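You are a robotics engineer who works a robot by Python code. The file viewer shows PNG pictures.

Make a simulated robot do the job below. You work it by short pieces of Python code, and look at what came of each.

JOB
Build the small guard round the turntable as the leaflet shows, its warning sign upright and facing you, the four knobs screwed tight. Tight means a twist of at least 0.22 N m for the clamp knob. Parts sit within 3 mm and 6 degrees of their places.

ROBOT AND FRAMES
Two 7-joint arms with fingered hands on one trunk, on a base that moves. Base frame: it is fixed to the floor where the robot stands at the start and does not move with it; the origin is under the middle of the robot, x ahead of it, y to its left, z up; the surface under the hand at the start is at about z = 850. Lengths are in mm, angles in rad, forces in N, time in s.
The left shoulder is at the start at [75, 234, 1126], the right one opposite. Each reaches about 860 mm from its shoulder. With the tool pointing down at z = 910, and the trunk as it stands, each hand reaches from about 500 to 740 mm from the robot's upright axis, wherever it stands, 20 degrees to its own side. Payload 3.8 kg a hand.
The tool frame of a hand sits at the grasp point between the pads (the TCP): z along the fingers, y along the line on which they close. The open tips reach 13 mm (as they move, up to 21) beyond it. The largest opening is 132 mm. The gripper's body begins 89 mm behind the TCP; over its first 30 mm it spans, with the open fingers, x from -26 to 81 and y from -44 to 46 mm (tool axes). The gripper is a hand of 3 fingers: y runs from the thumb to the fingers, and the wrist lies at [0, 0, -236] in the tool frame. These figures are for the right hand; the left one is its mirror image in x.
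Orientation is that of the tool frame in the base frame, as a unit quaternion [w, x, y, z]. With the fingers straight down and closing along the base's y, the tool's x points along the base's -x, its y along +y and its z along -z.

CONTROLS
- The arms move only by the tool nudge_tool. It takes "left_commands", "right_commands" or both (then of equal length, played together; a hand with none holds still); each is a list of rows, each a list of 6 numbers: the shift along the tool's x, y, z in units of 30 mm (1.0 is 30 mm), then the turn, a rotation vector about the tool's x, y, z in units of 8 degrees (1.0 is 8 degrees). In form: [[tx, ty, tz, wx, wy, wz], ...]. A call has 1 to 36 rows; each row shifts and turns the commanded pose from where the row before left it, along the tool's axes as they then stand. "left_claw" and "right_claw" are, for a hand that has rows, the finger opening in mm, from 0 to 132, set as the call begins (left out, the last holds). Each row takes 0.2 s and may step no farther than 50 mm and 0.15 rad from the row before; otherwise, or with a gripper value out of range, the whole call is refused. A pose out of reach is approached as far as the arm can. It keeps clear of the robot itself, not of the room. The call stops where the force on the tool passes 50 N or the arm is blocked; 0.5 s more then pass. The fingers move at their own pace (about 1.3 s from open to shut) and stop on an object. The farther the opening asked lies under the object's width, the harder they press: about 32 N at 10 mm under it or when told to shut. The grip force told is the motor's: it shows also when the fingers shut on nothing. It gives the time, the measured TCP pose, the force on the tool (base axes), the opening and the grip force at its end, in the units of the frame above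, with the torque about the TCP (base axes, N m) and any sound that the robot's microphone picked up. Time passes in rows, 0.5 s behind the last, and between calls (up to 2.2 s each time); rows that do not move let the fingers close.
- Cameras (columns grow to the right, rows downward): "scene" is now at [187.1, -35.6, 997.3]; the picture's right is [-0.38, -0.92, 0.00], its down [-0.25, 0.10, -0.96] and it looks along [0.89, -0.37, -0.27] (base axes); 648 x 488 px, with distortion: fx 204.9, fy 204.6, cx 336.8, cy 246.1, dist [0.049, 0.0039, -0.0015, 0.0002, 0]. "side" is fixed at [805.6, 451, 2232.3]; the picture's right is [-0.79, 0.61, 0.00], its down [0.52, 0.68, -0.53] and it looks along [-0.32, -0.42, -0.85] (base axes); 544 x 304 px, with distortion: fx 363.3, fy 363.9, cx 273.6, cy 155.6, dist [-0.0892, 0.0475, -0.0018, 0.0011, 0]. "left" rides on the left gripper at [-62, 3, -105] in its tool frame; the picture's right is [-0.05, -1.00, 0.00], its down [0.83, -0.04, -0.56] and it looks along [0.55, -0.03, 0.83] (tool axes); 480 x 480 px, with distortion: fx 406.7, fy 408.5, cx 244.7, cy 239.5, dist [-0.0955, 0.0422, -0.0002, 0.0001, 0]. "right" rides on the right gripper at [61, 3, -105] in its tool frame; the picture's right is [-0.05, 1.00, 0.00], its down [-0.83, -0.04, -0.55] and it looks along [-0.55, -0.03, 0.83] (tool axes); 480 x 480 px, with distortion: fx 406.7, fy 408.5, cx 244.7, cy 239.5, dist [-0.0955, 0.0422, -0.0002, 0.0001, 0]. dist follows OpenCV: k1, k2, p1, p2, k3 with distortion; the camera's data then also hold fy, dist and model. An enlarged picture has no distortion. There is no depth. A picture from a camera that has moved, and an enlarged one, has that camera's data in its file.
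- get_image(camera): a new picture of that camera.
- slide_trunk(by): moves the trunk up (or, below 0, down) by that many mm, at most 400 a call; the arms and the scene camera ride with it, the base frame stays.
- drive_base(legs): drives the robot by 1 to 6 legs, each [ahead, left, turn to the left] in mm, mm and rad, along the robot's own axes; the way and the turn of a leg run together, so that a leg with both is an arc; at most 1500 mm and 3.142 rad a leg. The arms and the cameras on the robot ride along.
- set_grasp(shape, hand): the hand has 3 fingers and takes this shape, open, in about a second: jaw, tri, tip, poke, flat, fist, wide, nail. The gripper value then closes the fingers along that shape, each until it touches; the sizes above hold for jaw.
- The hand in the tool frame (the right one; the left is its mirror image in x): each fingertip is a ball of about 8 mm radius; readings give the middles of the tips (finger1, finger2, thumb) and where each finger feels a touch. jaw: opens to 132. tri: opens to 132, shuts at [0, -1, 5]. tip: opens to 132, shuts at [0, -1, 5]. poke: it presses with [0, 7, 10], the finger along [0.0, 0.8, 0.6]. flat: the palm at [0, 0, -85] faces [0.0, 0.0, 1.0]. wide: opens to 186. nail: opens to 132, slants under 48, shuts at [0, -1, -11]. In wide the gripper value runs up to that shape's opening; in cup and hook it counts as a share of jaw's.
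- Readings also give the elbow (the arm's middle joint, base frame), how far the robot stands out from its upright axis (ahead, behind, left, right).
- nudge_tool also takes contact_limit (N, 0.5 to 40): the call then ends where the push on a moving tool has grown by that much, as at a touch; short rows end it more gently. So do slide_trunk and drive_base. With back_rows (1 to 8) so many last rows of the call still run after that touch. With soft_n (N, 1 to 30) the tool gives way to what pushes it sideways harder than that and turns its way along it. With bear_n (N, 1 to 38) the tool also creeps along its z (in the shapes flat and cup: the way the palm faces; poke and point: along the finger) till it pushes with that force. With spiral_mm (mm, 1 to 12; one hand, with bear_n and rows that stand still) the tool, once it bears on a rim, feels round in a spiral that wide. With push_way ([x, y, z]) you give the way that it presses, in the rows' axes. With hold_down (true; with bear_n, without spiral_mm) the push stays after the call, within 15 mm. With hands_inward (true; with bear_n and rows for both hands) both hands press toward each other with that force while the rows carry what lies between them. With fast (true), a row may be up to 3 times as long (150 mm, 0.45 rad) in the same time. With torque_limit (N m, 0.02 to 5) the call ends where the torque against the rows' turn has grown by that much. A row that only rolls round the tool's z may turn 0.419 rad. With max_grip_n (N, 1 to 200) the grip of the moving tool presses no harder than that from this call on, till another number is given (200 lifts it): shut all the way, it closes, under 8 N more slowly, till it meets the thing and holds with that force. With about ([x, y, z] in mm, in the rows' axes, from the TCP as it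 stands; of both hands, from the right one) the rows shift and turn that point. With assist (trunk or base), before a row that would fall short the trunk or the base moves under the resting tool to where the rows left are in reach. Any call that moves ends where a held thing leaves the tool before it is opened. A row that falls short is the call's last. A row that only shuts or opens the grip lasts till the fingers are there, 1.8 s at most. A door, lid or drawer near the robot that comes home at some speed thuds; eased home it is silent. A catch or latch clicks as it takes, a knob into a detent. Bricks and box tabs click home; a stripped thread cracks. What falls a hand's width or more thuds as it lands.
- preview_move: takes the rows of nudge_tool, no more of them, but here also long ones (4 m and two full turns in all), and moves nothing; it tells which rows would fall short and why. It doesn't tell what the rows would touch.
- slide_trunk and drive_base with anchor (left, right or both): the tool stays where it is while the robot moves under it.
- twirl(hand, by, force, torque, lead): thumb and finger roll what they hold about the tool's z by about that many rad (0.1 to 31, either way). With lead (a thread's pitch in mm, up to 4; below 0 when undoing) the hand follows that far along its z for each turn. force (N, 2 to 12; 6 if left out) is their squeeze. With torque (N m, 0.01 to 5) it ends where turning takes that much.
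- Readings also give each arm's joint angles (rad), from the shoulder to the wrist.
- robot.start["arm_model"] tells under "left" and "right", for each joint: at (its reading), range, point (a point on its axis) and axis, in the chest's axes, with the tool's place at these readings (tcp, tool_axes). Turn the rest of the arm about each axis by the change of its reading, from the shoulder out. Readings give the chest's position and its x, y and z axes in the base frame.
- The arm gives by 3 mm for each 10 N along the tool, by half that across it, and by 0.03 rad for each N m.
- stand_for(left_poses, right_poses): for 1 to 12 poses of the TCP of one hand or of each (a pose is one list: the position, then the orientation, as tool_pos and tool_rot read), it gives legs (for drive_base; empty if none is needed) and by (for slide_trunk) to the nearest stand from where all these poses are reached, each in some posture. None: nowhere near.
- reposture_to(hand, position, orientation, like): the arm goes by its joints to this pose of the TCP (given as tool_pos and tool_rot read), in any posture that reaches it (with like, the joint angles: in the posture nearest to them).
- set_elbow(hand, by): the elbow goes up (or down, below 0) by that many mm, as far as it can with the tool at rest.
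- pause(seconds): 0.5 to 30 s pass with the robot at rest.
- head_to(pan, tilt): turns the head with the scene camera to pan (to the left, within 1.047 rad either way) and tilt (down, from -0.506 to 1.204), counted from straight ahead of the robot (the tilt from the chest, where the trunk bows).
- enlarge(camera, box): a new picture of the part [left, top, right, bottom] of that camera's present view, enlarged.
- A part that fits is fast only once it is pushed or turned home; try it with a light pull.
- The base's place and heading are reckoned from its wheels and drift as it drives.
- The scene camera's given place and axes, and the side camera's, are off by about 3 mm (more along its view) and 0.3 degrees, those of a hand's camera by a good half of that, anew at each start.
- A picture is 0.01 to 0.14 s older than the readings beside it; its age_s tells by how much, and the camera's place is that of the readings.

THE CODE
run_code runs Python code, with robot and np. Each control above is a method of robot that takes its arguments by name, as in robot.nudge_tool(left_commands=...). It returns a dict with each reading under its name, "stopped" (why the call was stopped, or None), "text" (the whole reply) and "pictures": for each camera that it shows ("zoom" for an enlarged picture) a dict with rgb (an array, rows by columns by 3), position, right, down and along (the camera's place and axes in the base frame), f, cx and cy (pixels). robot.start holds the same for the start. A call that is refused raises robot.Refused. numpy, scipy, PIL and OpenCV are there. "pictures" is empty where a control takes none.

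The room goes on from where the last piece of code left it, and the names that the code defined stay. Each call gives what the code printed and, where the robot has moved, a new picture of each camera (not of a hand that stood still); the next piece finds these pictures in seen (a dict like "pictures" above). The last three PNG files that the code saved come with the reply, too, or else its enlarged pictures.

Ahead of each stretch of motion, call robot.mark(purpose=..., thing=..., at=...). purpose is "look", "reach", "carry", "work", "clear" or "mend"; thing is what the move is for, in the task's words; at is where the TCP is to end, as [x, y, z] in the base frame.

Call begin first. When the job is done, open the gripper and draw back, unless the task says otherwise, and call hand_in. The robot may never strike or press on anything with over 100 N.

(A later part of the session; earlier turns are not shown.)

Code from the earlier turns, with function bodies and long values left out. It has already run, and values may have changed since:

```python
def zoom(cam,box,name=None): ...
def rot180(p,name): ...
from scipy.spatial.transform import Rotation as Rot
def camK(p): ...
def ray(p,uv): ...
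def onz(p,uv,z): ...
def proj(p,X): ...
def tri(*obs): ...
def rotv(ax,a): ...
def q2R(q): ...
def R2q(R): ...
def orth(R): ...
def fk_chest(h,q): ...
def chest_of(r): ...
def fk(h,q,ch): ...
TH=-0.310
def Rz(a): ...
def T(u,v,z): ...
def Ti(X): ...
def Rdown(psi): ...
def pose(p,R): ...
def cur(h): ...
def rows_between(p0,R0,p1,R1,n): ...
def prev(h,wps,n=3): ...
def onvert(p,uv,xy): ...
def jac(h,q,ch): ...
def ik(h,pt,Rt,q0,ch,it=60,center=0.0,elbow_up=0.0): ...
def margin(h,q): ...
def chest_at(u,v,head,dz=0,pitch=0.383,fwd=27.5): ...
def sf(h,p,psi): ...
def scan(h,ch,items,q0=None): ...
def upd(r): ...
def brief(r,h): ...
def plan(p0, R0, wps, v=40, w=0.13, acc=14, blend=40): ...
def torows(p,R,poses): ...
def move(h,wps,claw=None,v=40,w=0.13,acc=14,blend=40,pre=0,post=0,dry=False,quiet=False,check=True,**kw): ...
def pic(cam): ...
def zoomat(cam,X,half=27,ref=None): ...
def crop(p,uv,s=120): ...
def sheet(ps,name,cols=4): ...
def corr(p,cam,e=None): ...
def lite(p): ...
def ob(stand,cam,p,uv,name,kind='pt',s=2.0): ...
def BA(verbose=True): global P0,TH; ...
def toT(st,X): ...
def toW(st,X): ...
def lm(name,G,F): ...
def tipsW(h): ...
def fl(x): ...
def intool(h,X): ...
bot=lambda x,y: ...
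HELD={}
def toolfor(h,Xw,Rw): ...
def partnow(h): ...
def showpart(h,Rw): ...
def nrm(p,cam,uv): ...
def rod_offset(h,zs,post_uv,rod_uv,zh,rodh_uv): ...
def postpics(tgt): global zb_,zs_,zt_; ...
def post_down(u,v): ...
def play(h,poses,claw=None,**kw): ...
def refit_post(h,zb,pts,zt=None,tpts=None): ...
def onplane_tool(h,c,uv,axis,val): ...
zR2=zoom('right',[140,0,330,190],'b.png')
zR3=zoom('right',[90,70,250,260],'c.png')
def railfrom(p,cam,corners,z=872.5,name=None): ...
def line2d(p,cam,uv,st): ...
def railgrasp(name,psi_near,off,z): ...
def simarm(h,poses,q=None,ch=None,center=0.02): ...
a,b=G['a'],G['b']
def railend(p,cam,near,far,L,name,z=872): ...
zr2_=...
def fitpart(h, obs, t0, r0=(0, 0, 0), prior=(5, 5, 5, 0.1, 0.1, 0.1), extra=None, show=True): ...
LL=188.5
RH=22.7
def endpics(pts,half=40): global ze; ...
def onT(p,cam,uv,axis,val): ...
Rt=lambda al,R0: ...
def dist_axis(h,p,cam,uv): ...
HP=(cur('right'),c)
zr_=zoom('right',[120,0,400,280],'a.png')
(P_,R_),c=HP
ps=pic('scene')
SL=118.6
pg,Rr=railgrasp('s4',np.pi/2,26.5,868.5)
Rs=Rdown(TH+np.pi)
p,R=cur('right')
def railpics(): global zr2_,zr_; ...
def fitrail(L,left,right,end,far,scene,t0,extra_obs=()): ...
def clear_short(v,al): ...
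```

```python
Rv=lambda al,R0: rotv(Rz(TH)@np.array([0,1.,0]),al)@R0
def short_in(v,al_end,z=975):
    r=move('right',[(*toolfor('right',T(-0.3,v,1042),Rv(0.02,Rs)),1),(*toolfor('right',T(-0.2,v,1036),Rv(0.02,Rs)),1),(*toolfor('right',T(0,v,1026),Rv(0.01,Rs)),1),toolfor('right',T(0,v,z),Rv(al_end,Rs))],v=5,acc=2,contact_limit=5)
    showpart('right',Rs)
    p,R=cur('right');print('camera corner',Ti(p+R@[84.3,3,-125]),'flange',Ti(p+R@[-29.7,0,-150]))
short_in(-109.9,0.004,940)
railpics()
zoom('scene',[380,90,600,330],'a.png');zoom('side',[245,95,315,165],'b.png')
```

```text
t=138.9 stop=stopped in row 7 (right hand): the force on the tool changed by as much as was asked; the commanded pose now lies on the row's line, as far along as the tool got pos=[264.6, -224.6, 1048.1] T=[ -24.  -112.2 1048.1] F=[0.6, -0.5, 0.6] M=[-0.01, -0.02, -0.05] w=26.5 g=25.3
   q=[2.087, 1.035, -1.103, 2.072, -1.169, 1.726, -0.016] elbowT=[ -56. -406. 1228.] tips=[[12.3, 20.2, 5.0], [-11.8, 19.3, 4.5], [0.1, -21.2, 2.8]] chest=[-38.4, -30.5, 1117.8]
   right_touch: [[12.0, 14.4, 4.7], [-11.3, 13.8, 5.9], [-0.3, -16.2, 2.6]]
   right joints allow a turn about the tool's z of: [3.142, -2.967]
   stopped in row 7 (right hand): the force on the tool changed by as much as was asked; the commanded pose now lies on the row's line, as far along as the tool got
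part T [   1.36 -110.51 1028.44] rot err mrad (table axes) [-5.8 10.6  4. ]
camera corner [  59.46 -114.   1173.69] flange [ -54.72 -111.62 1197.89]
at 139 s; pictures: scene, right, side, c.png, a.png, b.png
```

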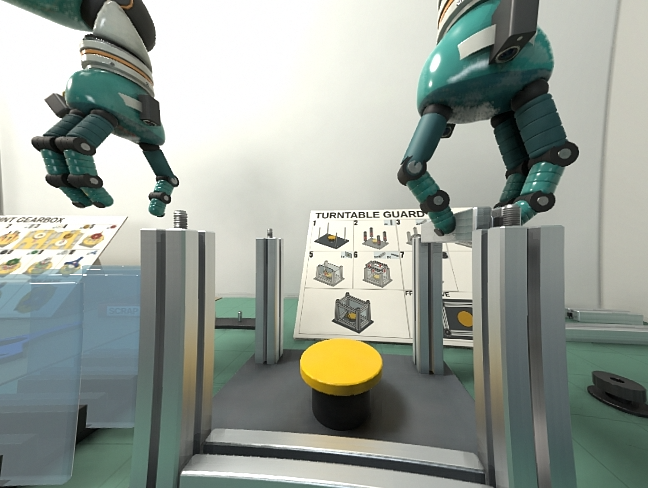

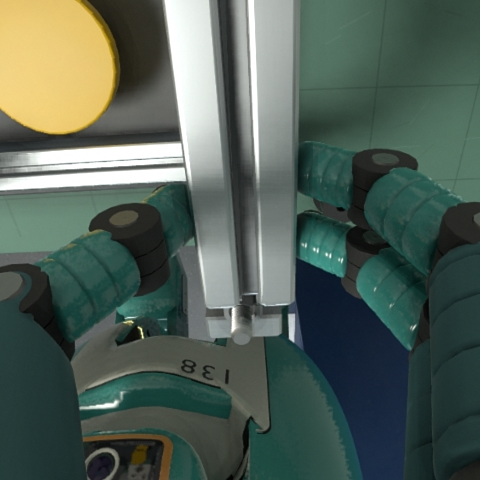

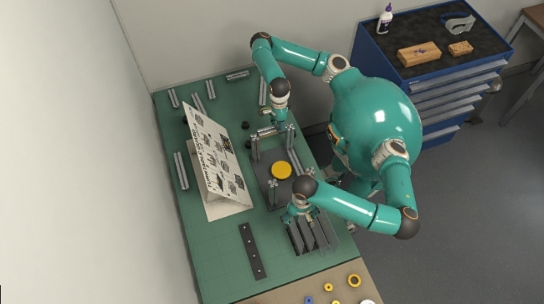

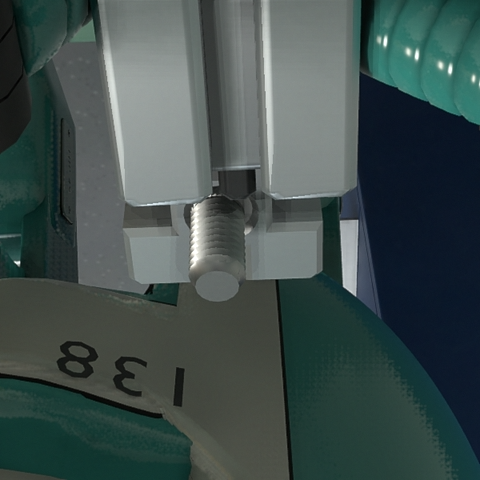

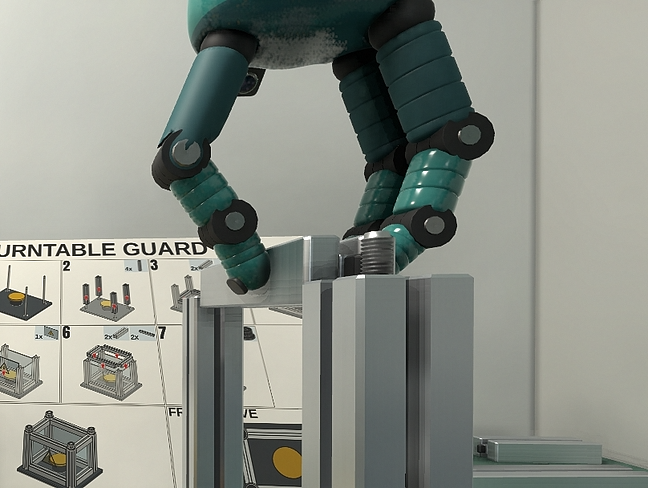

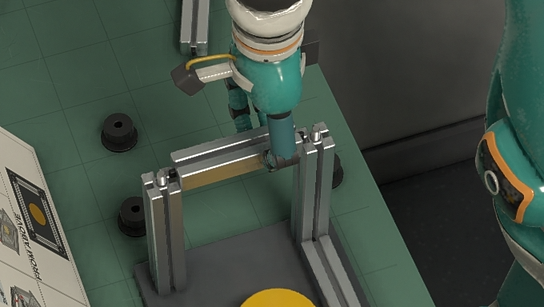

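```python
ze=[zoom('scene',[400,205,472,259],'a.png'),zoom('scene',[455,190,527,244],'b.png')]
zoom('side',[247,122,301,152],'c.png')
c=corr(zr_,'right')
print('rod tip',Ti(onz(c,(217,284),1050.4)),'post top edge',[Ti(onz(c,uv,1036)).round(1) for uv in [(123,226),(323,222),(130,280),(322,272)]],'pin',Ti(onz(c,(237,185),1044)))
```

```text
rod tip [ -72.6  -107.87 1050.4 ] post top edge [array([ -75.1,  -93.8, 1036. ]), array([ -75.8, -123.3, 1036. ]), array([ -86.5,  -93.7, 1036. ]), array([ -86.3, -123.2, 1036. ])] pin [ -60.78 -111.14 1044.  ]
at 139 s; pictures: a.png, b.png, c.png
```

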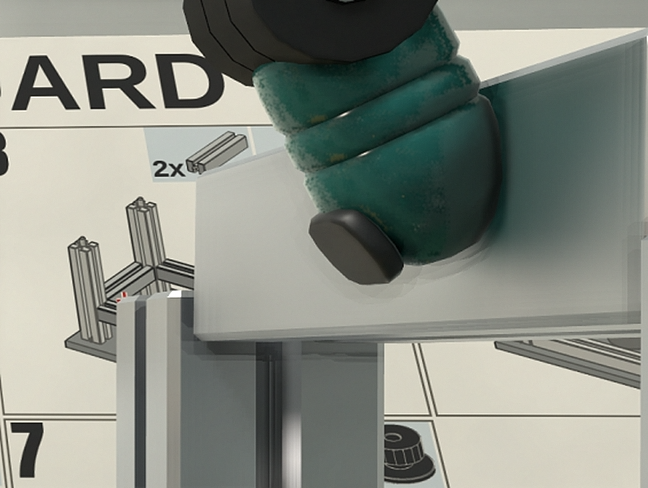

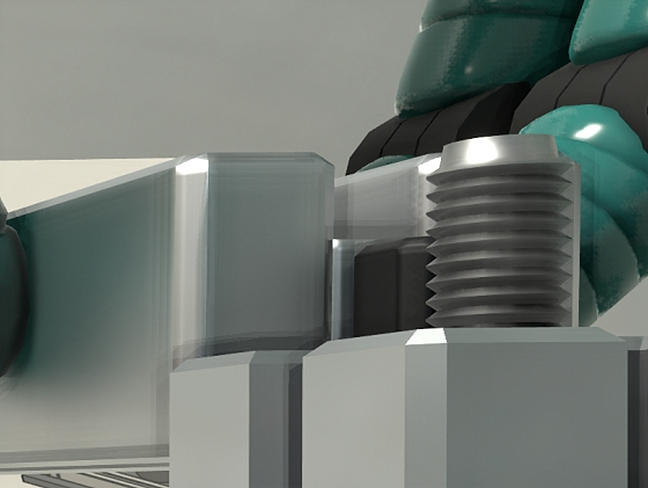

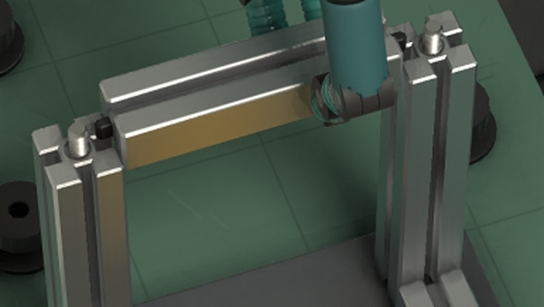

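```python
X,Rw=partnow('right');Rw2=Rz(-0.009)@Rw;X2=X+Rz(TH)@np.array([-0.3,1.9,0.5])
r=move('right',[(*toolfor('right',X2,Rw2),0.3),toolfor('right',X2+[0,0,-22],Rw2)],v=3,acc=1,contact_limit=5)
showpart('right',Rs)
railpics()
ze=[zoom('scene',[400,215,472,269],'a.png'),zoom('scene',[455,205,527,259],'b.png')]
```

```text
t=141.3 stop=None pos=[263.8, -222.7, 1026.5] T=[ -25.3 -110.6 1026.5] F=[0.2, 1.3, -0.9] M=[0.02, 0.03, 0.03] w=26.0 g=24.4
   q=[2.051, 1.026, -1.122, 2.103, -1.215, 1.693, 0.009] elbowT=[ -55. -405. 1217.] tips=[[12.3, 20.2, 5.0], [-11.8, 19.3, 4.5], [0.1, -21.2, 2.8]] chest=[-38.2, -30.5, 1117.8]
   right_touch: [[11.9, 13.5, 4.7], [-11.9, 14.2, 4.4], [0.3, -15.7, 2.9]]
   right joints allow a turn about the tool's z of: [3.142, -2.967]
part T [  -0.03 -109.13 1006.79] rot err mrad (table axes) [-4.  12.9 -4.2]
at 141 s; pictures: scene, right, side, c.png, a.png, b.png
```

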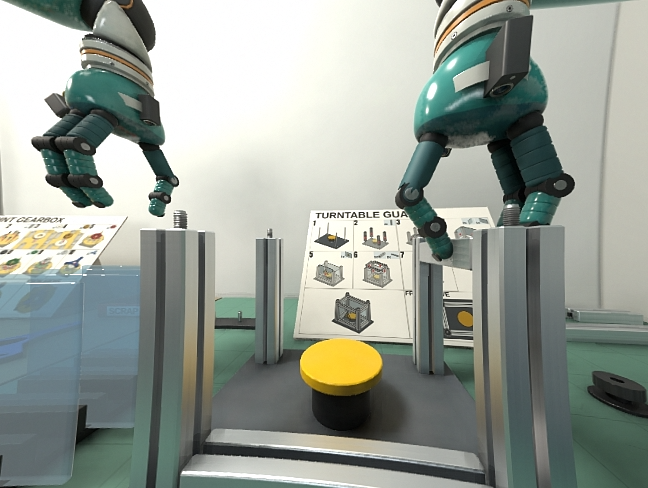

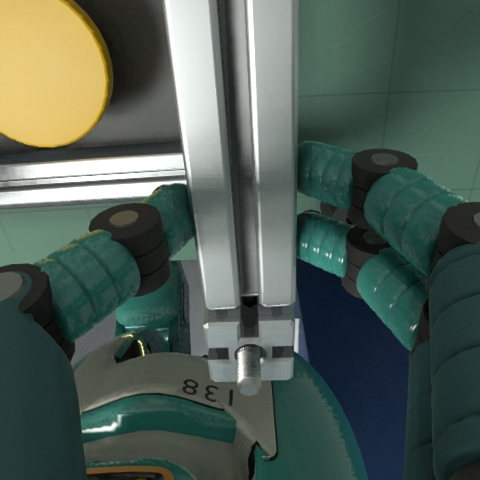

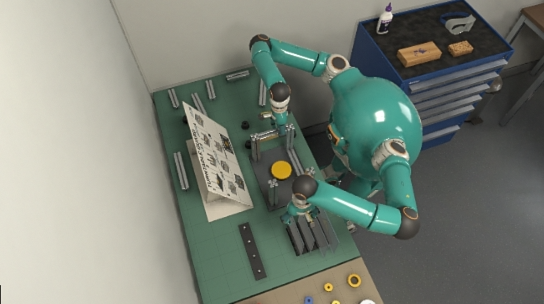

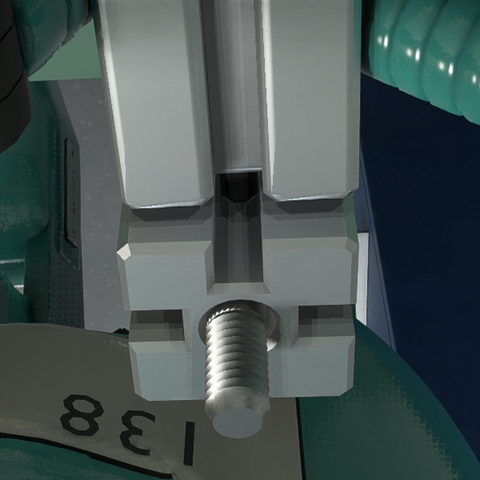

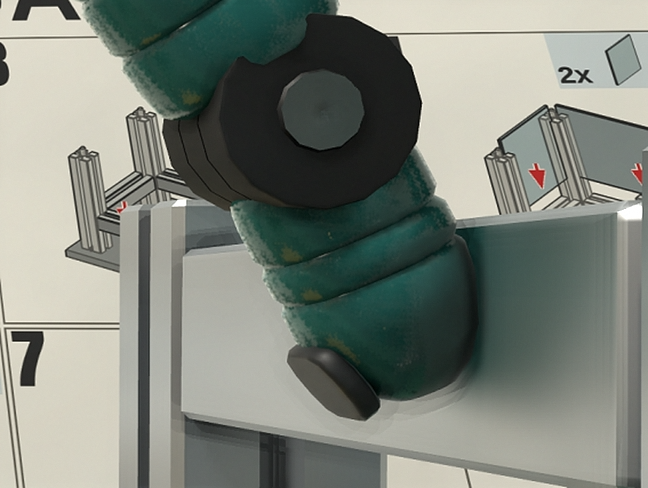

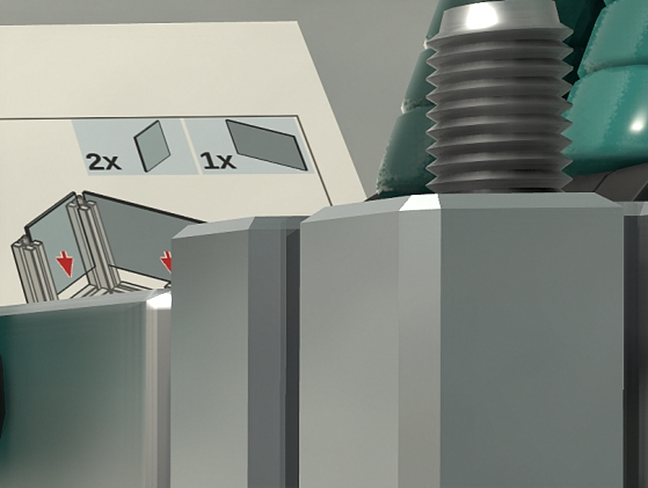

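```python
def short_down(v,al,u=-0.2):
    r=move('right',[(*toolfor('right',T(u,v,980),Rv(al,Rs)),5),toolfor('right',T(u,v,856),Rv(al,Rs))],v=8,acc=4,contact_limit=5)
    showpart('right',Rs)
    p,R=cur('right');print('camera corner',Ti(p+R@[84.3,3,-125]),'flange',Ti(p+R@[-29.7,0,-150]))
short_down(-109.2,0.002)
zoom('side',[240,95,320,175],'b.png')
```

```text
t=148.0 stop=stopped in row 20 (right hand): the force on the tool changed by as much as was asked; the commanded pose now lies on the row's line, as far along as the tool got pos=[263.3, -223.1, 880.4] T=[ -25.7 -111.1  880.4] F=[-0.2, -0.1, 2.3] M=[-0.02, 0.01, 0.01] w=26.3 g=25.6
   q=[1.798, 0.976, -1.3, 2.21, -1.58, 1.501, 0.061] elbowT=[ -44. -409. 1138.] tips=[[12.3, 19.6, 5.4], [-12.4, 19.6, 4.7], [0.1, -21.2, 2.8]] chest=[-38.3, -30.4, 1116.2]
   right_touch: [[12.2, 14.4, 6.1], [-12.6, 13.5, 4.7], [0.1, -16.4, 2.9]]
   right joints allow a turn about the tool's z of: [2.967, -2.967]
   stopped in row 20 (right hand): the force on the tool changed by as much as was asked; the commanded pose now lies on the row's line, as far along as the tool got
part T [  -0.16 -109.51  860.98] rot err mrad (table axes) [ 3.8  2.  -4.1]
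camera corner [  56.65 -114.86 1006.67] flange [ -57.72 -111.77 1029.92]
at 148 s; pictures: scene, right, side, b.png
```

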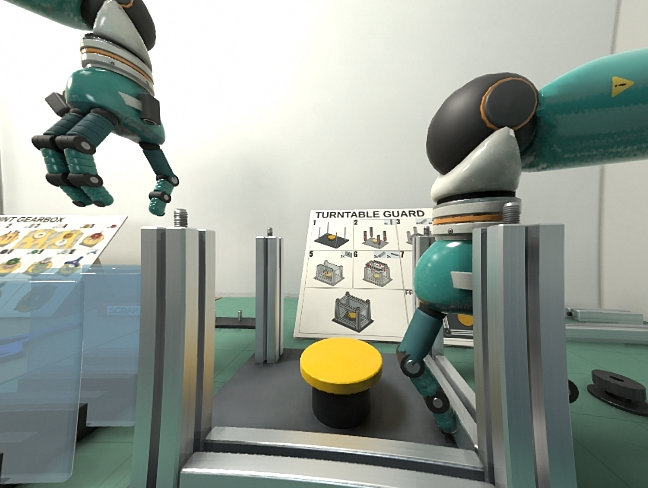

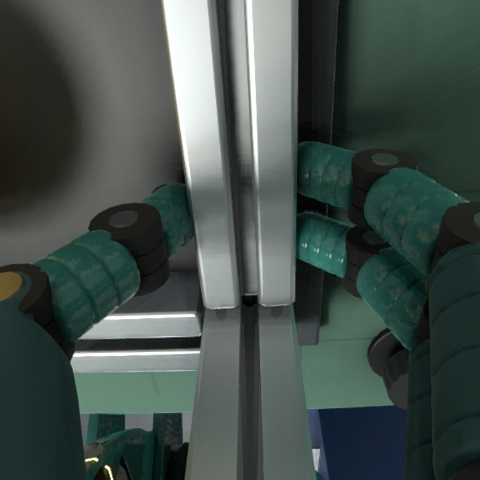

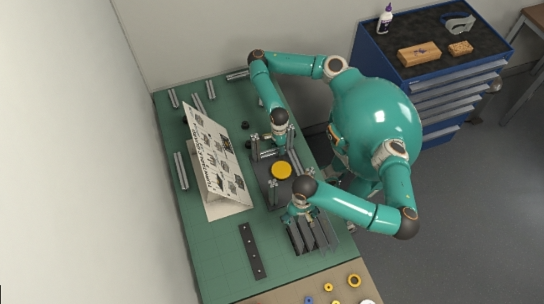

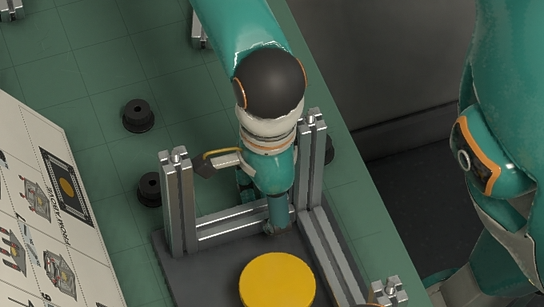

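```python
railfrom(zR3,'right',[(87,50),(144,46),(138,273),(191,270)],name='s3')
pg,Rr=railgrasp('s3',np.pi,26.5,868.5)
p,R=cur('right')
robot.mark(purpose='reach',thing='second short lower rail',at=fl(pg))
r=move('right',[(p+[0,0,36],R,10),(p+[0,0,42]+Rz(TH)@[0,-75,0],R,20),(pg+[0,0,65],Rr,25),(pg+[0,0,30],Rr)],claw=44,pre=2,post=1,acc=8)
zr_=zoom('right',[120,0,400,280],'a.png')
zoom('side',[205,15,285,95],'b.png')
```

```text
s3 centre [  12.1 -612.5] dir 0.001 len 118.3 w 28.0 29.5
t=153.5 stop=None pos=[117.2, -704.1, 900.7] T=[ -13.2 -613.7  900.7] F=[0.4, 0.9, -0.2] M=[0.0, 0.02, 0.0] w=44.6 g=0.1
   q=[1.361, 1.991, -1.309, 1.613, -1.223, 1.26, -1.628] elbowT=[-301. -568. 1216.] tips=[[11.8, 29.5, 4.5], [-11.7, 29.3, 5.2], [-0.3, -31.9, 3.0]] chest=[-38.3, -30.5, 1116.6]
   right joints allow a turn about the tool's z of: [4.538, -1.222]
at 153 s; pictures: scene, right, side, a.png, b.png
```

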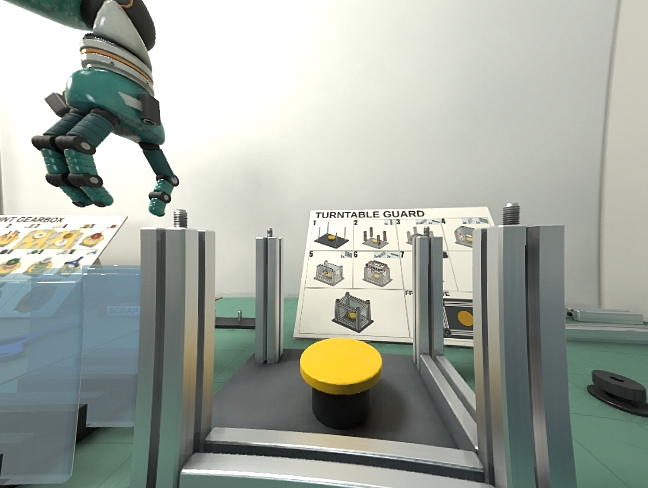

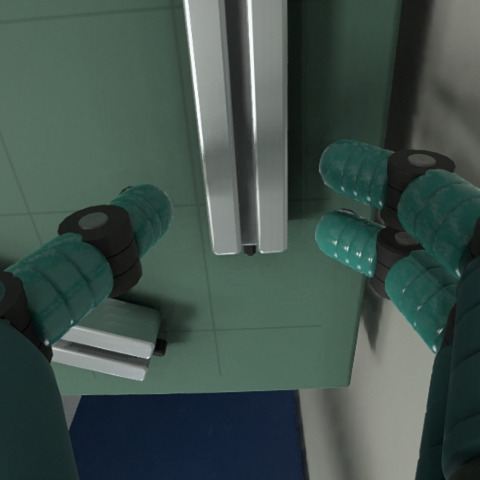

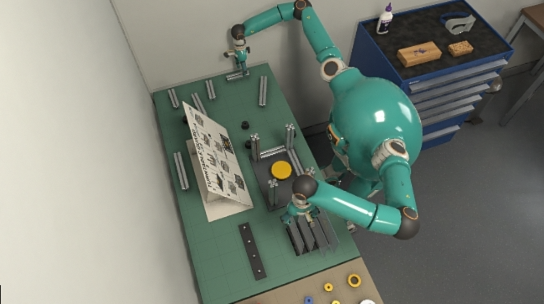

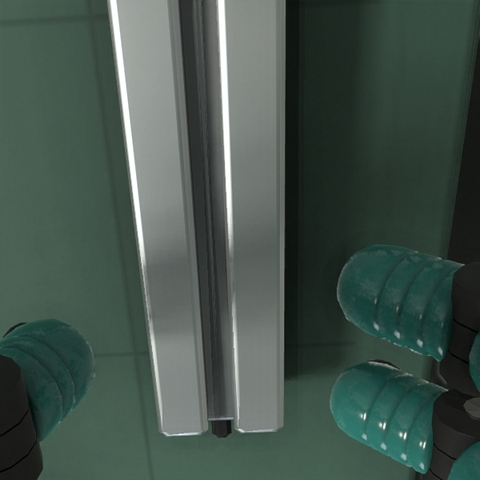

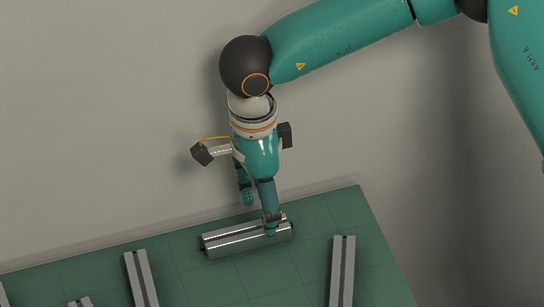

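```python
railend(zr_,'right',[(159,433),(284,428)],[(107,0),(287,0)],SL-0.6,'s3')
pg,Rr=railgrasp('s3',np.pi,26.8,868.5)
r=move('right',[(pg+[0,0,12],Rr,3),(pg,Rr)],v=5,acc=4,contact_limit=5)
assert r['stopped'] is None
HELD['right']=(np.array([25.8,-1.5,19.5]),Rot.from_rotvec([0,-0.017,0]).as_matrix())
p,R=cur('right')
robot.mark(purpose='carry',thing='second short lower rail',at=fl(toolfor('right',T(0,b,863),Rs)[0]))
r=move('right',[(p+[0,0,45],R,20),(*toolfor('right',T(0,-330,1066),Rs),80),(*toolfor('right',T(0,b,1066),Rs),14),toolfor('right',T(0,b,1043),Rs)],claw=0,pre=3,acc=10,v=44,post=1)
showpart('right',Rs)
endpics([T(-50,b,1045),T(55,b,1045)],half=30);railpics()
```

```text
s3 [[ -46.77 -595.4 ]
 [ -46.89 -625.57]] [[  42.71 -595.37]
 [  41.09 -625.67]] w 30.172158303949896 (array([  12.17, -610.51]), 3.141183360046102, 118.0)
t=155.3 stop=None pos=[118.2, -700.3, 866.6] T=[ -13.5 -609.8  866.6] F=[0.6, 0.4, 0.7] M=[-0.03, 0.0, -0.05] w=44.6 g=0.1
   q=[1.312, 1.958, -1.34, 1.623, -1.237, 1.178, -1.613] elbowT=[-290. -567. 1208.] tips=[[11.8, 29.5, 4.5], [-11.7, 29.3, 5.2], [-0.3, -31.9, 3.0]] chest=[-38.3, -30.5, 1116.6]
   right joints allow a turn about the tool's z of: [4.538, -1.396]
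t=161.7 stop=None pos=[328.9, -13.8, 1066.1] T=[ -29.2  108.2 1066.1] F=[-0.1, -0.7, -1.0] M=[0.03, 0.02, 0.0] w=26.5 g=25.1
   q=[2.337, 0.386, -1.211, 1.484, -1.215, 1.691, 0.077] elbowT=[ -37. -190. 1256.] tips=[[12.2, 19.6, 5.1], [-11.4, 20.5, 5.2], [0.4, -21.7, 3.1]] chest=[-38.1, -30.5, 1116.0]
   right_touch: [[12.1, 14.6, 5.0], [-12.1, 14.8, 4.1], [0.3, -15.8, 3.3]]
   right joints allow a turn about the tool's z of: [3.316, -3.142]
part T [  -3.1   109.83 1047.01] rot err mrad (table axes) [2.5 1.2 4.5]
at 162 s; pictures: scene, right, side, a.png, b.png, c.png
```

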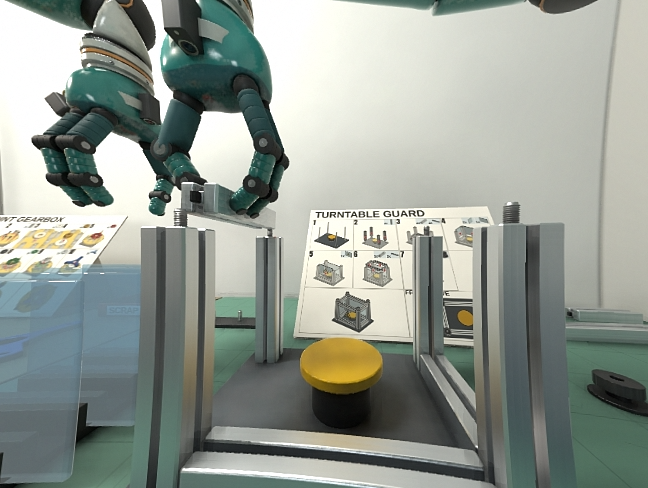

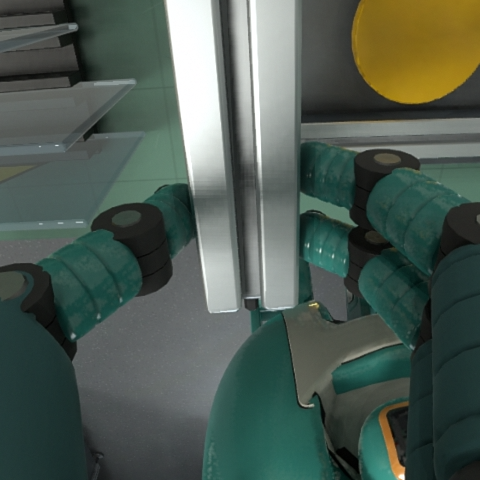

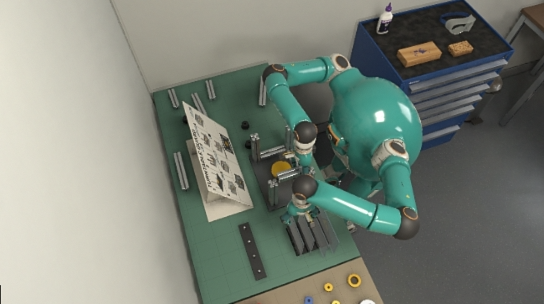

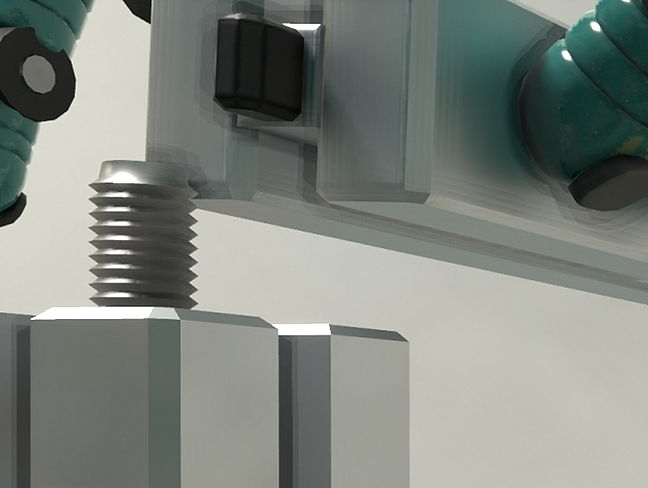

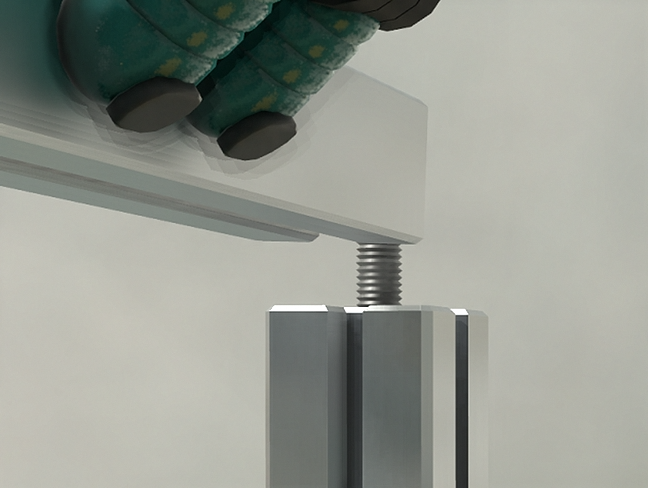

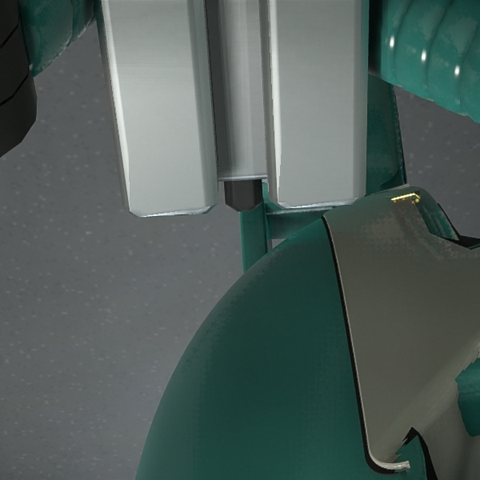

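```python
sc_obs=[('scene',ze[0],(432,192),(-SL/2+1.4,15,RH-1)),('scene',ze[0],(406,191),(-SL/2,13.6,RH-1)),('scene',ze[0],(147,150),(-SL/2,-13.6,10),2),('scene',ze[1],(423,236),(SL/2-1.4,15,RH-1)),('scene',ze[1],(427,107),(SL/2-1.4,15,1))]
fitrail(SL,[(96,0),(126,205)],[(369,0),(365,195)],[(165,216),(320,209)],[(165,0),(304,0)],sc_obs,(25.4,-1.4,-4))
showpart('right',Rs)
def scene_rel(h,obs_part,obs_ref):
    # lateral misfit (mm, positive = seen farther right than the model) of part points and of reference points
    t,Rp=HELD[h];p,R=cur(h)
    def mis(pc,uv,X):
        c=corr(pc,'scene');cc,v=ray(c,uv);n=np.array([v[1],-v[0],0]);n/=np.linalg.norm(n);return round(float(n@(cc-X)),2),(Rz(-TH)@n)[:2].round(2)
    for o in obs_part: print('part',o[3],*mis(o[1],o[2],p+R@(t+Rp@(np.array(o[3])-[0,0,RH]))))
    for pc,uv,X in obs_ref: print('ref',np.round(X,1),*mis(pc,uv,T(*X)))
scene_rel('right',sc_obs,[(ze[0],(409,343),(-a+13.6,b-15,1035.5)),(ze[0],(181,320),(-a-13.6,b-15,1035.5)),(ze[0],(149,319),(-a-15,b-13.6,1035.5)),(ze[0],(146,164),(-a,b,1050.4)),
 (ze[1],(421,311),(a-15,b-13.6,1035.5)),(ze[1],(433,311),(a-13.6,b-15,1035.5)),(ze[1],(267,311),(a-15,b+13.6,1035.5)),(ze[1],(328,311),(a-15,b+3.15,1035.5)),(ze[1],(363,311),(a-15,b-3.15,1035.5))])
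for al in (-0.01,0,0.01): clear_short(b,al)
```

```text
t [25.89  0.51 -4.85] rot(mrad) [  5.73 -31.74  -2.43] extra [] res [[0.1], [-0.1], [0.1], [0.1], [-0.1], [-0.1], [0.2], [-0.2], [-0.7, -0.6], [-0.5, -0.7], [0.8], [-0.1, -0.9], [-0.5, -0.1]]
part T [  -3.75  107.95 1048.66] rot err mrad (table axes) [ 8.2 16.   7. ]
part (-57.9, 15, 21.7) 0.64 [ 0.57 -0.82]
part (-59.3, 13.6, 21.7) 0.42 [ 0.58 -0.81]
part (-59.3, -13.6, 10) 0.62 [ 0.67 -0.74]
part (57.9, 15, 21.7) 0.06 [ 0.38 -0.93]
part (57.9, 15, 1) 0.44 [ 0.37 -0.93]
ref [ -61.3   94.8 1035.5] 0.45 [ 0.58 -0.81]
ref [ -88.5   94.8 1035.5] 0.4 [ 0.66 -0.75]
ref [ -89.9   96.2 1035.5] 0.29 [ 0.67 -0.75]
ref [ -74.9  109.8 1050.4] 0.22 [ 0.67 -0.74]
ref [  59.9   96.2 1035.5] 0.29 [ 0.38 -0.93]
ref [  61.3   94.8 1035.5] 0.43 [ 0.37 -0.93]
ref [  59.9  123.4 1035.5] 0.17 [ 0.45 -0.89]
ref [  59.9  113.  1035.5] 0.57 [ 0.42 -0.91]
ref [  59.9  106.7 1035.5] 0.49 [ 0.41 -0.91]
tilt -0.01 camera gap 6.8 flange gap -2.3
tilt 0 camera gap 5.3 flange gap -0.5
tilt 0.01 camera gap 3.9 flange gap 1.2
at 162 s; pictures: none, as the robot has not moved
```

```python
def short_in(v,al,z=1008):
    X,_=partnow('right')
    r=move('right',[(*toolfor('right',T(-0.3,v,X[2]-3),Rv(al,Rs)),0.5),(*toolfor('right',T(-0.2,v,1036),Rv(al,Rs)),1),toolfor('right',T(-0.1,v,z),Rv(al,Rs))],v=4,acc=2,contact_limit=5)
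    showpart('right',Rs);return r
r=short_in(109.8,0.02)
railpics()
ze=[zoom('scene',[170,205,242,259],'a.png'),zoom('scene',[230,212,302,266],'b.png')]
```

```text
t=164.5 stop=None pos=[332.3, -12.0, 1024.2] T=[ -26.5  110.9 1024.2] F=[0.6, -0.3, -0.7] M=[0.01, 0.01, 0.02] w=26.5 g=24.6
   q=[2.278, 0.367, -1.257, 1.524, -1.269, 1.634, 0.105] elbowT=[ -29. -184. 1236.] tips=[[12.2, 19.6, 5.1], [-11.4, 20.5, 5.2], [0.4, -21.7, 3.1]] chest=[-38.0, -30.5, 1116.0]
   right_touch: [[11.9, 14.4, 4.2], [-12.2, 15.0, 4.7], [-0.1, -15.3, 2.9]]
   right joints allow a turn about the tool's z of: [3.316, -3.142]
part T [  -1.06  110.34 1006.81] rot err mrad (table axes) [-1.6 14.4 -1.3]
at 165 s; pictures: scene, right, side, c.png, a.png, b.png
```

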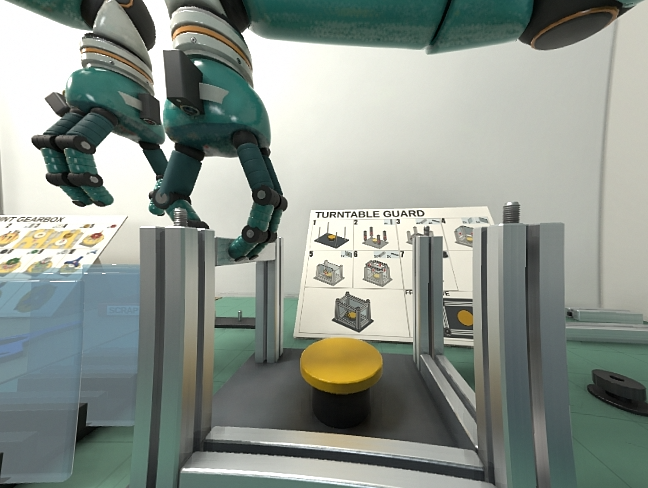

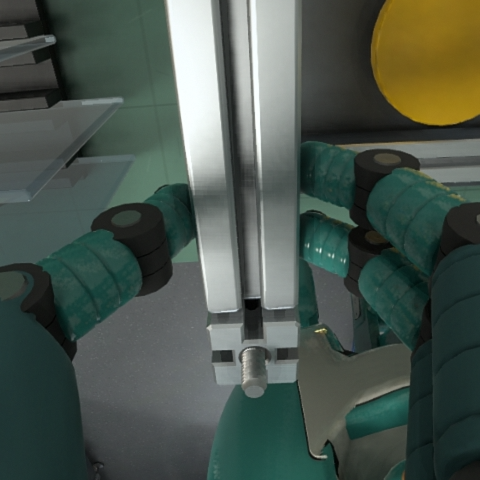

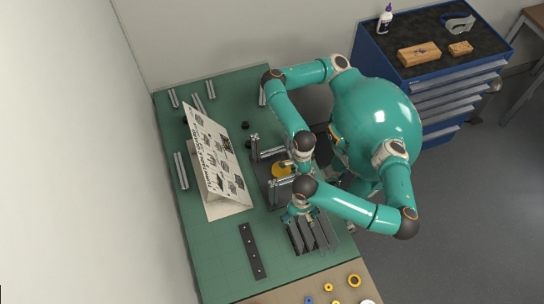

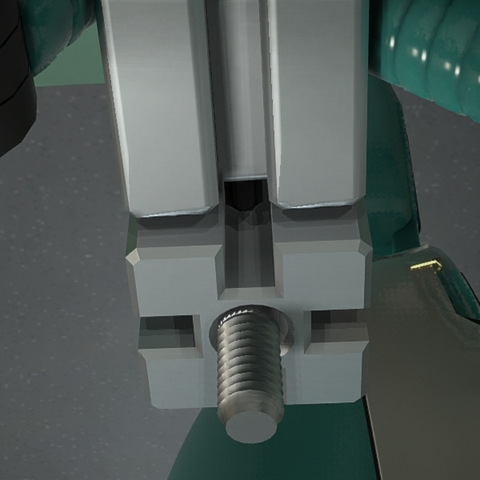

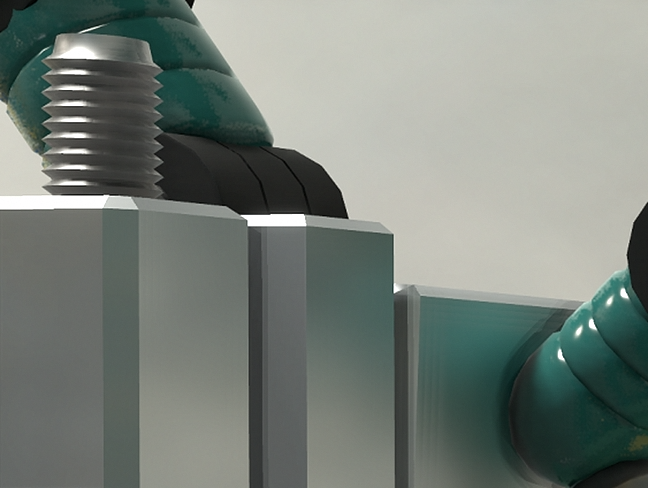

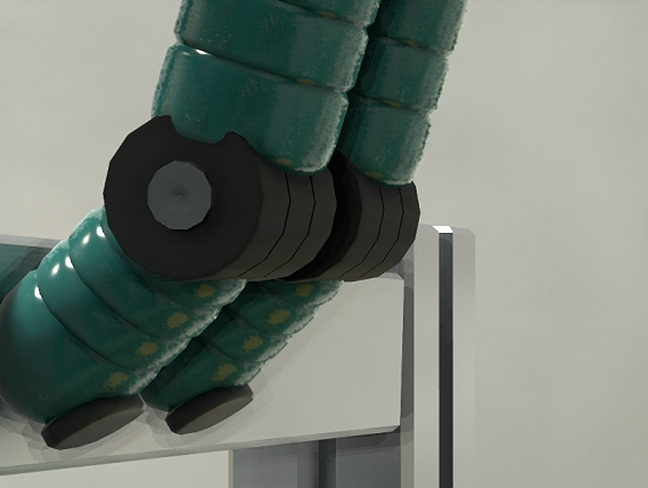

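```python
short_down(110.0,0.018,u=-0.5)
zoom('side',[250,140,330,220],'b.png')
```

```text
t=171.4 stop=stopped in row 20 (right hand): the force on the tool changed by as much as was asked; the commanded pose now lies on the row's line, as far along as the tool got pos=[331.2, -12.6, 879.3] T=[-27.4 110.  879.3] F=[-0.6, -0.2, -0.2] M=[-0.02, -0.05, 0.0] w=26.2 g=25.0
   q=[2.082, 0.311, -1.449, 1.613, -1.475, 1.415, 0.164] elbowT=[ -12. -188. 1157.] tips=[[12.2, 19.6, 5.1], [-12.4, 20.0, 4.3], [-0.2, -20.9, 4.0]] chest=[-37.3, -29.8, 1115.3]
   right_touch: [[11.9, 14.3, 4.8], [-12.1, 13.3, 4.3], [0.2, -16.4, 2.7]]
   right joints allow a turn about the tool's z of: [2.793, -3.142]
   stopped in row 20 (right hand): the force on the tool changed by as much as was asked; the commanded pose now lies on the row's line, as far along as the tool got
part T [ -2.04 109.46 861.73] rot err mrad (table axes) [ 3.4 21.2 -3.3]
camera corner [  55.57  106.84 1005.19] flange [ -58.66  110.55 1028.98]
at 171 s; pictures: scene, right, side, b.png
```

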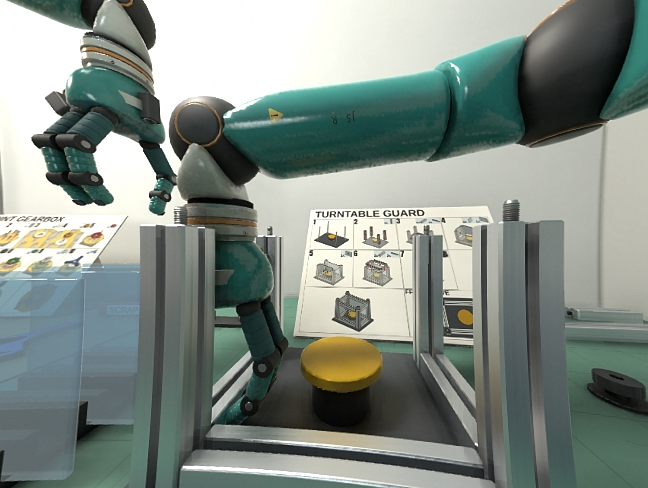

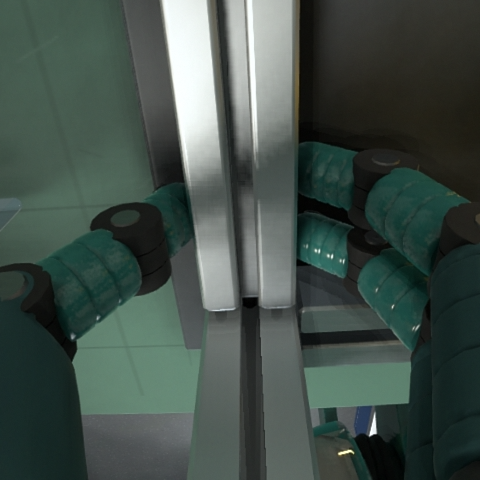

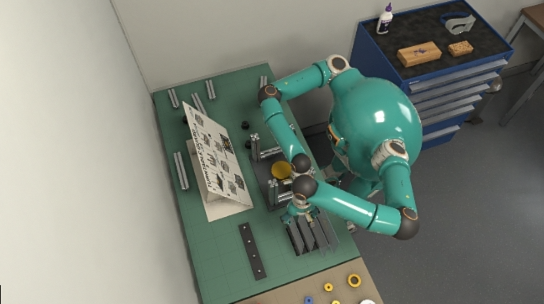

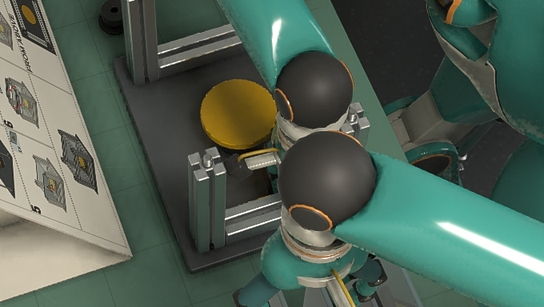

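```python
railfrom(zR2,'right',[(45,38),(32,108),(430,178),(408,238)],name='l3')
pg,Rr=railgrasp('l3',1.5*np.pi,54,868.5)
p,R=cur('right');tv=lambda u,v,z: Rz(TH)@np.array([u,v,z],float)
robot.mark(purpose='reach',thing='second long lower rail',at=fl(pg))
r=move('right',[(p+tv(1.2,0,55),R,10),(p+tv(1.2,-50,130),R,25),(T(-25,0,1082),Rs,35),(T(-50,-230,1082),Rdown(TH+3.6),50),(pg+[0,0,85],Rr,35),(pg+[0,0,30],Rr)],claw=44,pre=2,post=1,acc=9,v=42)
zr_=zoom('right',[120,0,400,280],'a.png')
zoom('scene',[190,330,500,488],'b.png')
```

```text
l3 centre [ -76.8 -472. ] dir 1.201 len 187.8 w 29.9 29.1
t=177.9 stop=None pos=[70.4, -592.1, 898.7] T=[ -92.9 -522.1  898.7] F=[-0.1, 0.2, 0.6] M=[-0.01, -0.01, -0.03] w=43.7 g=0.1
   q=[1.47, 2.227, -1.426, 2.126, -1.297, 1.164, -2.559] elbowT=[-368. -557. 1246.] tips=[[12.0, 30.0, 5.4], [-11.9, 30.0, 6.1], [0.0, -30.6, 3.8]] chest=[-37.5, -29.8, 1115.7]
   right joints allow a turn about the tool's z of: [5.585, -0.349]
at 178 s; pictures: scene, right, side, a.png, b.png
```

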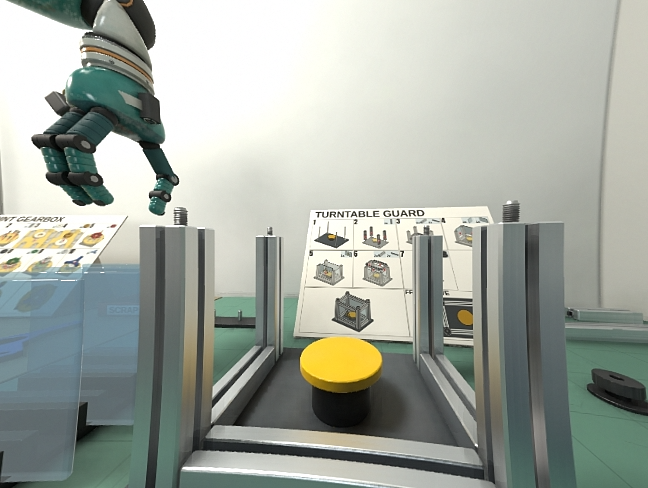

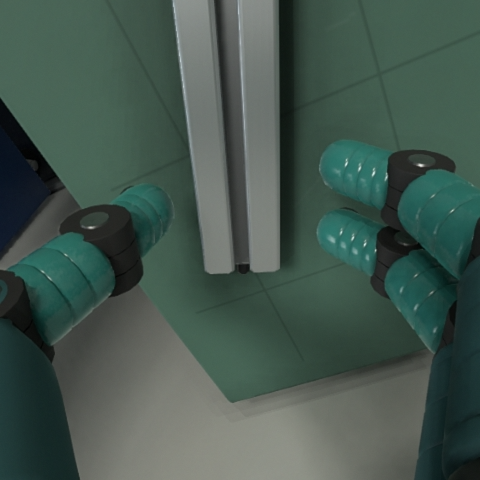

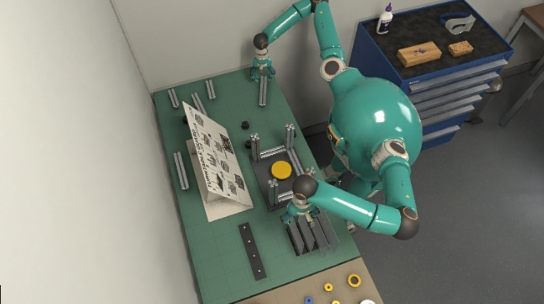

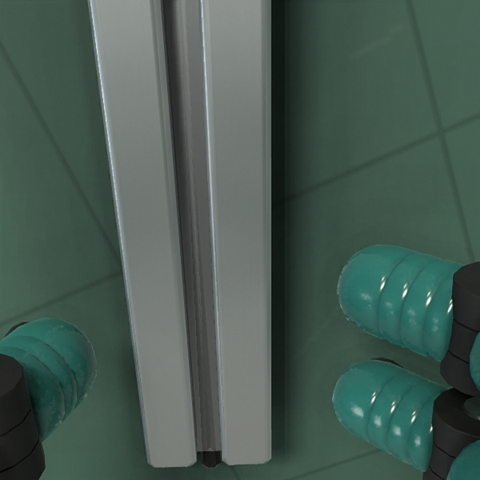

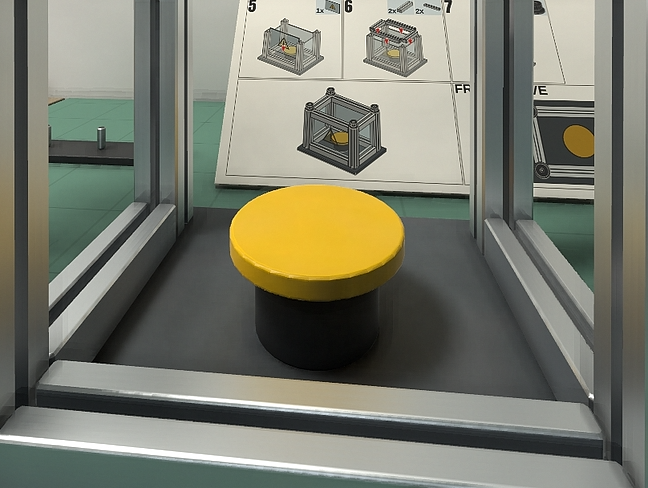

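```python
railend(zr_,'right',[(146,464),(272,461)],[(88,0),(271,0)],LL-0.6,'l3')
pg,Rr=railgrasp('l3',1.5*np.pi,54,868.5)
r=move('right',[(pg+[0,0,12],Rr,3),(pg,Rr)],v=5,acc=4,contact_limit=5)
assert r['stopped'] is None
HELD['right']=(np.array([54,-1,20.5]),Rot.from_rotvec([0,-0.045,0]).as_matrix())
Rf=Rdown(TH+1.5*np.pi)
p,R=cur('right')
robot.mark(purpose='carry',thing='second long lower rail',at=fl(toolfor('right',T(a,0,863),Rf)[0]))
r=move('right',[(p+[0,0,50],R,22),(*toolfor('right',T(20,-290,1072),Rf),60),(*toolfor('right',T(a,0,1070),Rf),14),toolfor('right',T(a,0,1046),Rf)],claw=0,max_grip_n=32,pre=3,acc=9,v=38,post=1)
showpart('right',Rf)
endpics([T(a,92,1045),T(a,-92,1045)],half=27);railpics()
```

```text
l3 [[-126.55 -553.58]
 [ -98.   -565.23]] [[ -90.64 -463.32]
 [ -63.09 -475.67]] w 30.83067403839732 (array([ -77.85, -471.99]), -1.9459548877351027, 187.9)
t=179.6 stop=None pos=[63.6, -592.2, 870.0] T=[ -99.3 -524.3  870. ] F=[0.0, -0.6, 0.1] M=[0.0, 0.0, 0.03] w=43.7 g=0.0
   q=[1.424, 2.204, -1.475, 2.143, -1.354, 1.073, -2.531] elbowT=[-361. -557. 1242.] tips=[[12.0, 30.0, 5.4], [-11.9, 30.0, 6.1], [0.0, -30.6, 3.8]] chest=[-37.4, -29.8, 1115.7]
   right joints allow a turn about the tool's z of: [5.585, -0.349]
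t=185.6 stop=None pos=[380.7, -202.8, 1060.7] T=[  79.4  -55.  1060.7] F=[0.0, 0.2, -1.5] M=[-0.06, 0.05, 0.0] w=25.4 g=32.2
   q=[2.147, 0.815, -1.182, 1.583, -1.272, 1.744, -1.838] elbowT=[ -30. -335. 1228.] tips=[[12.5, 20.1, 5.5], [-12.0, 20.3, 4.3], [-0.1, -20.3, 3.5]] chest=[-37.0, -29.9, 1114.9]
   right_touch: [[11.3, 16.1, 4.5], [-11.6, 14.8, 5.0], [0.4, -15.2, 2.9]]
   right joints allow a turn about the tool's z of: [5.411, -1.222]
part T [  79.08   -0.17 1042.45] rot err mrad (table axes) [ -3.6  -7.4 -10.3]
at 186 s; pictures: scene, right, side, a.png, b.png, c.png
```

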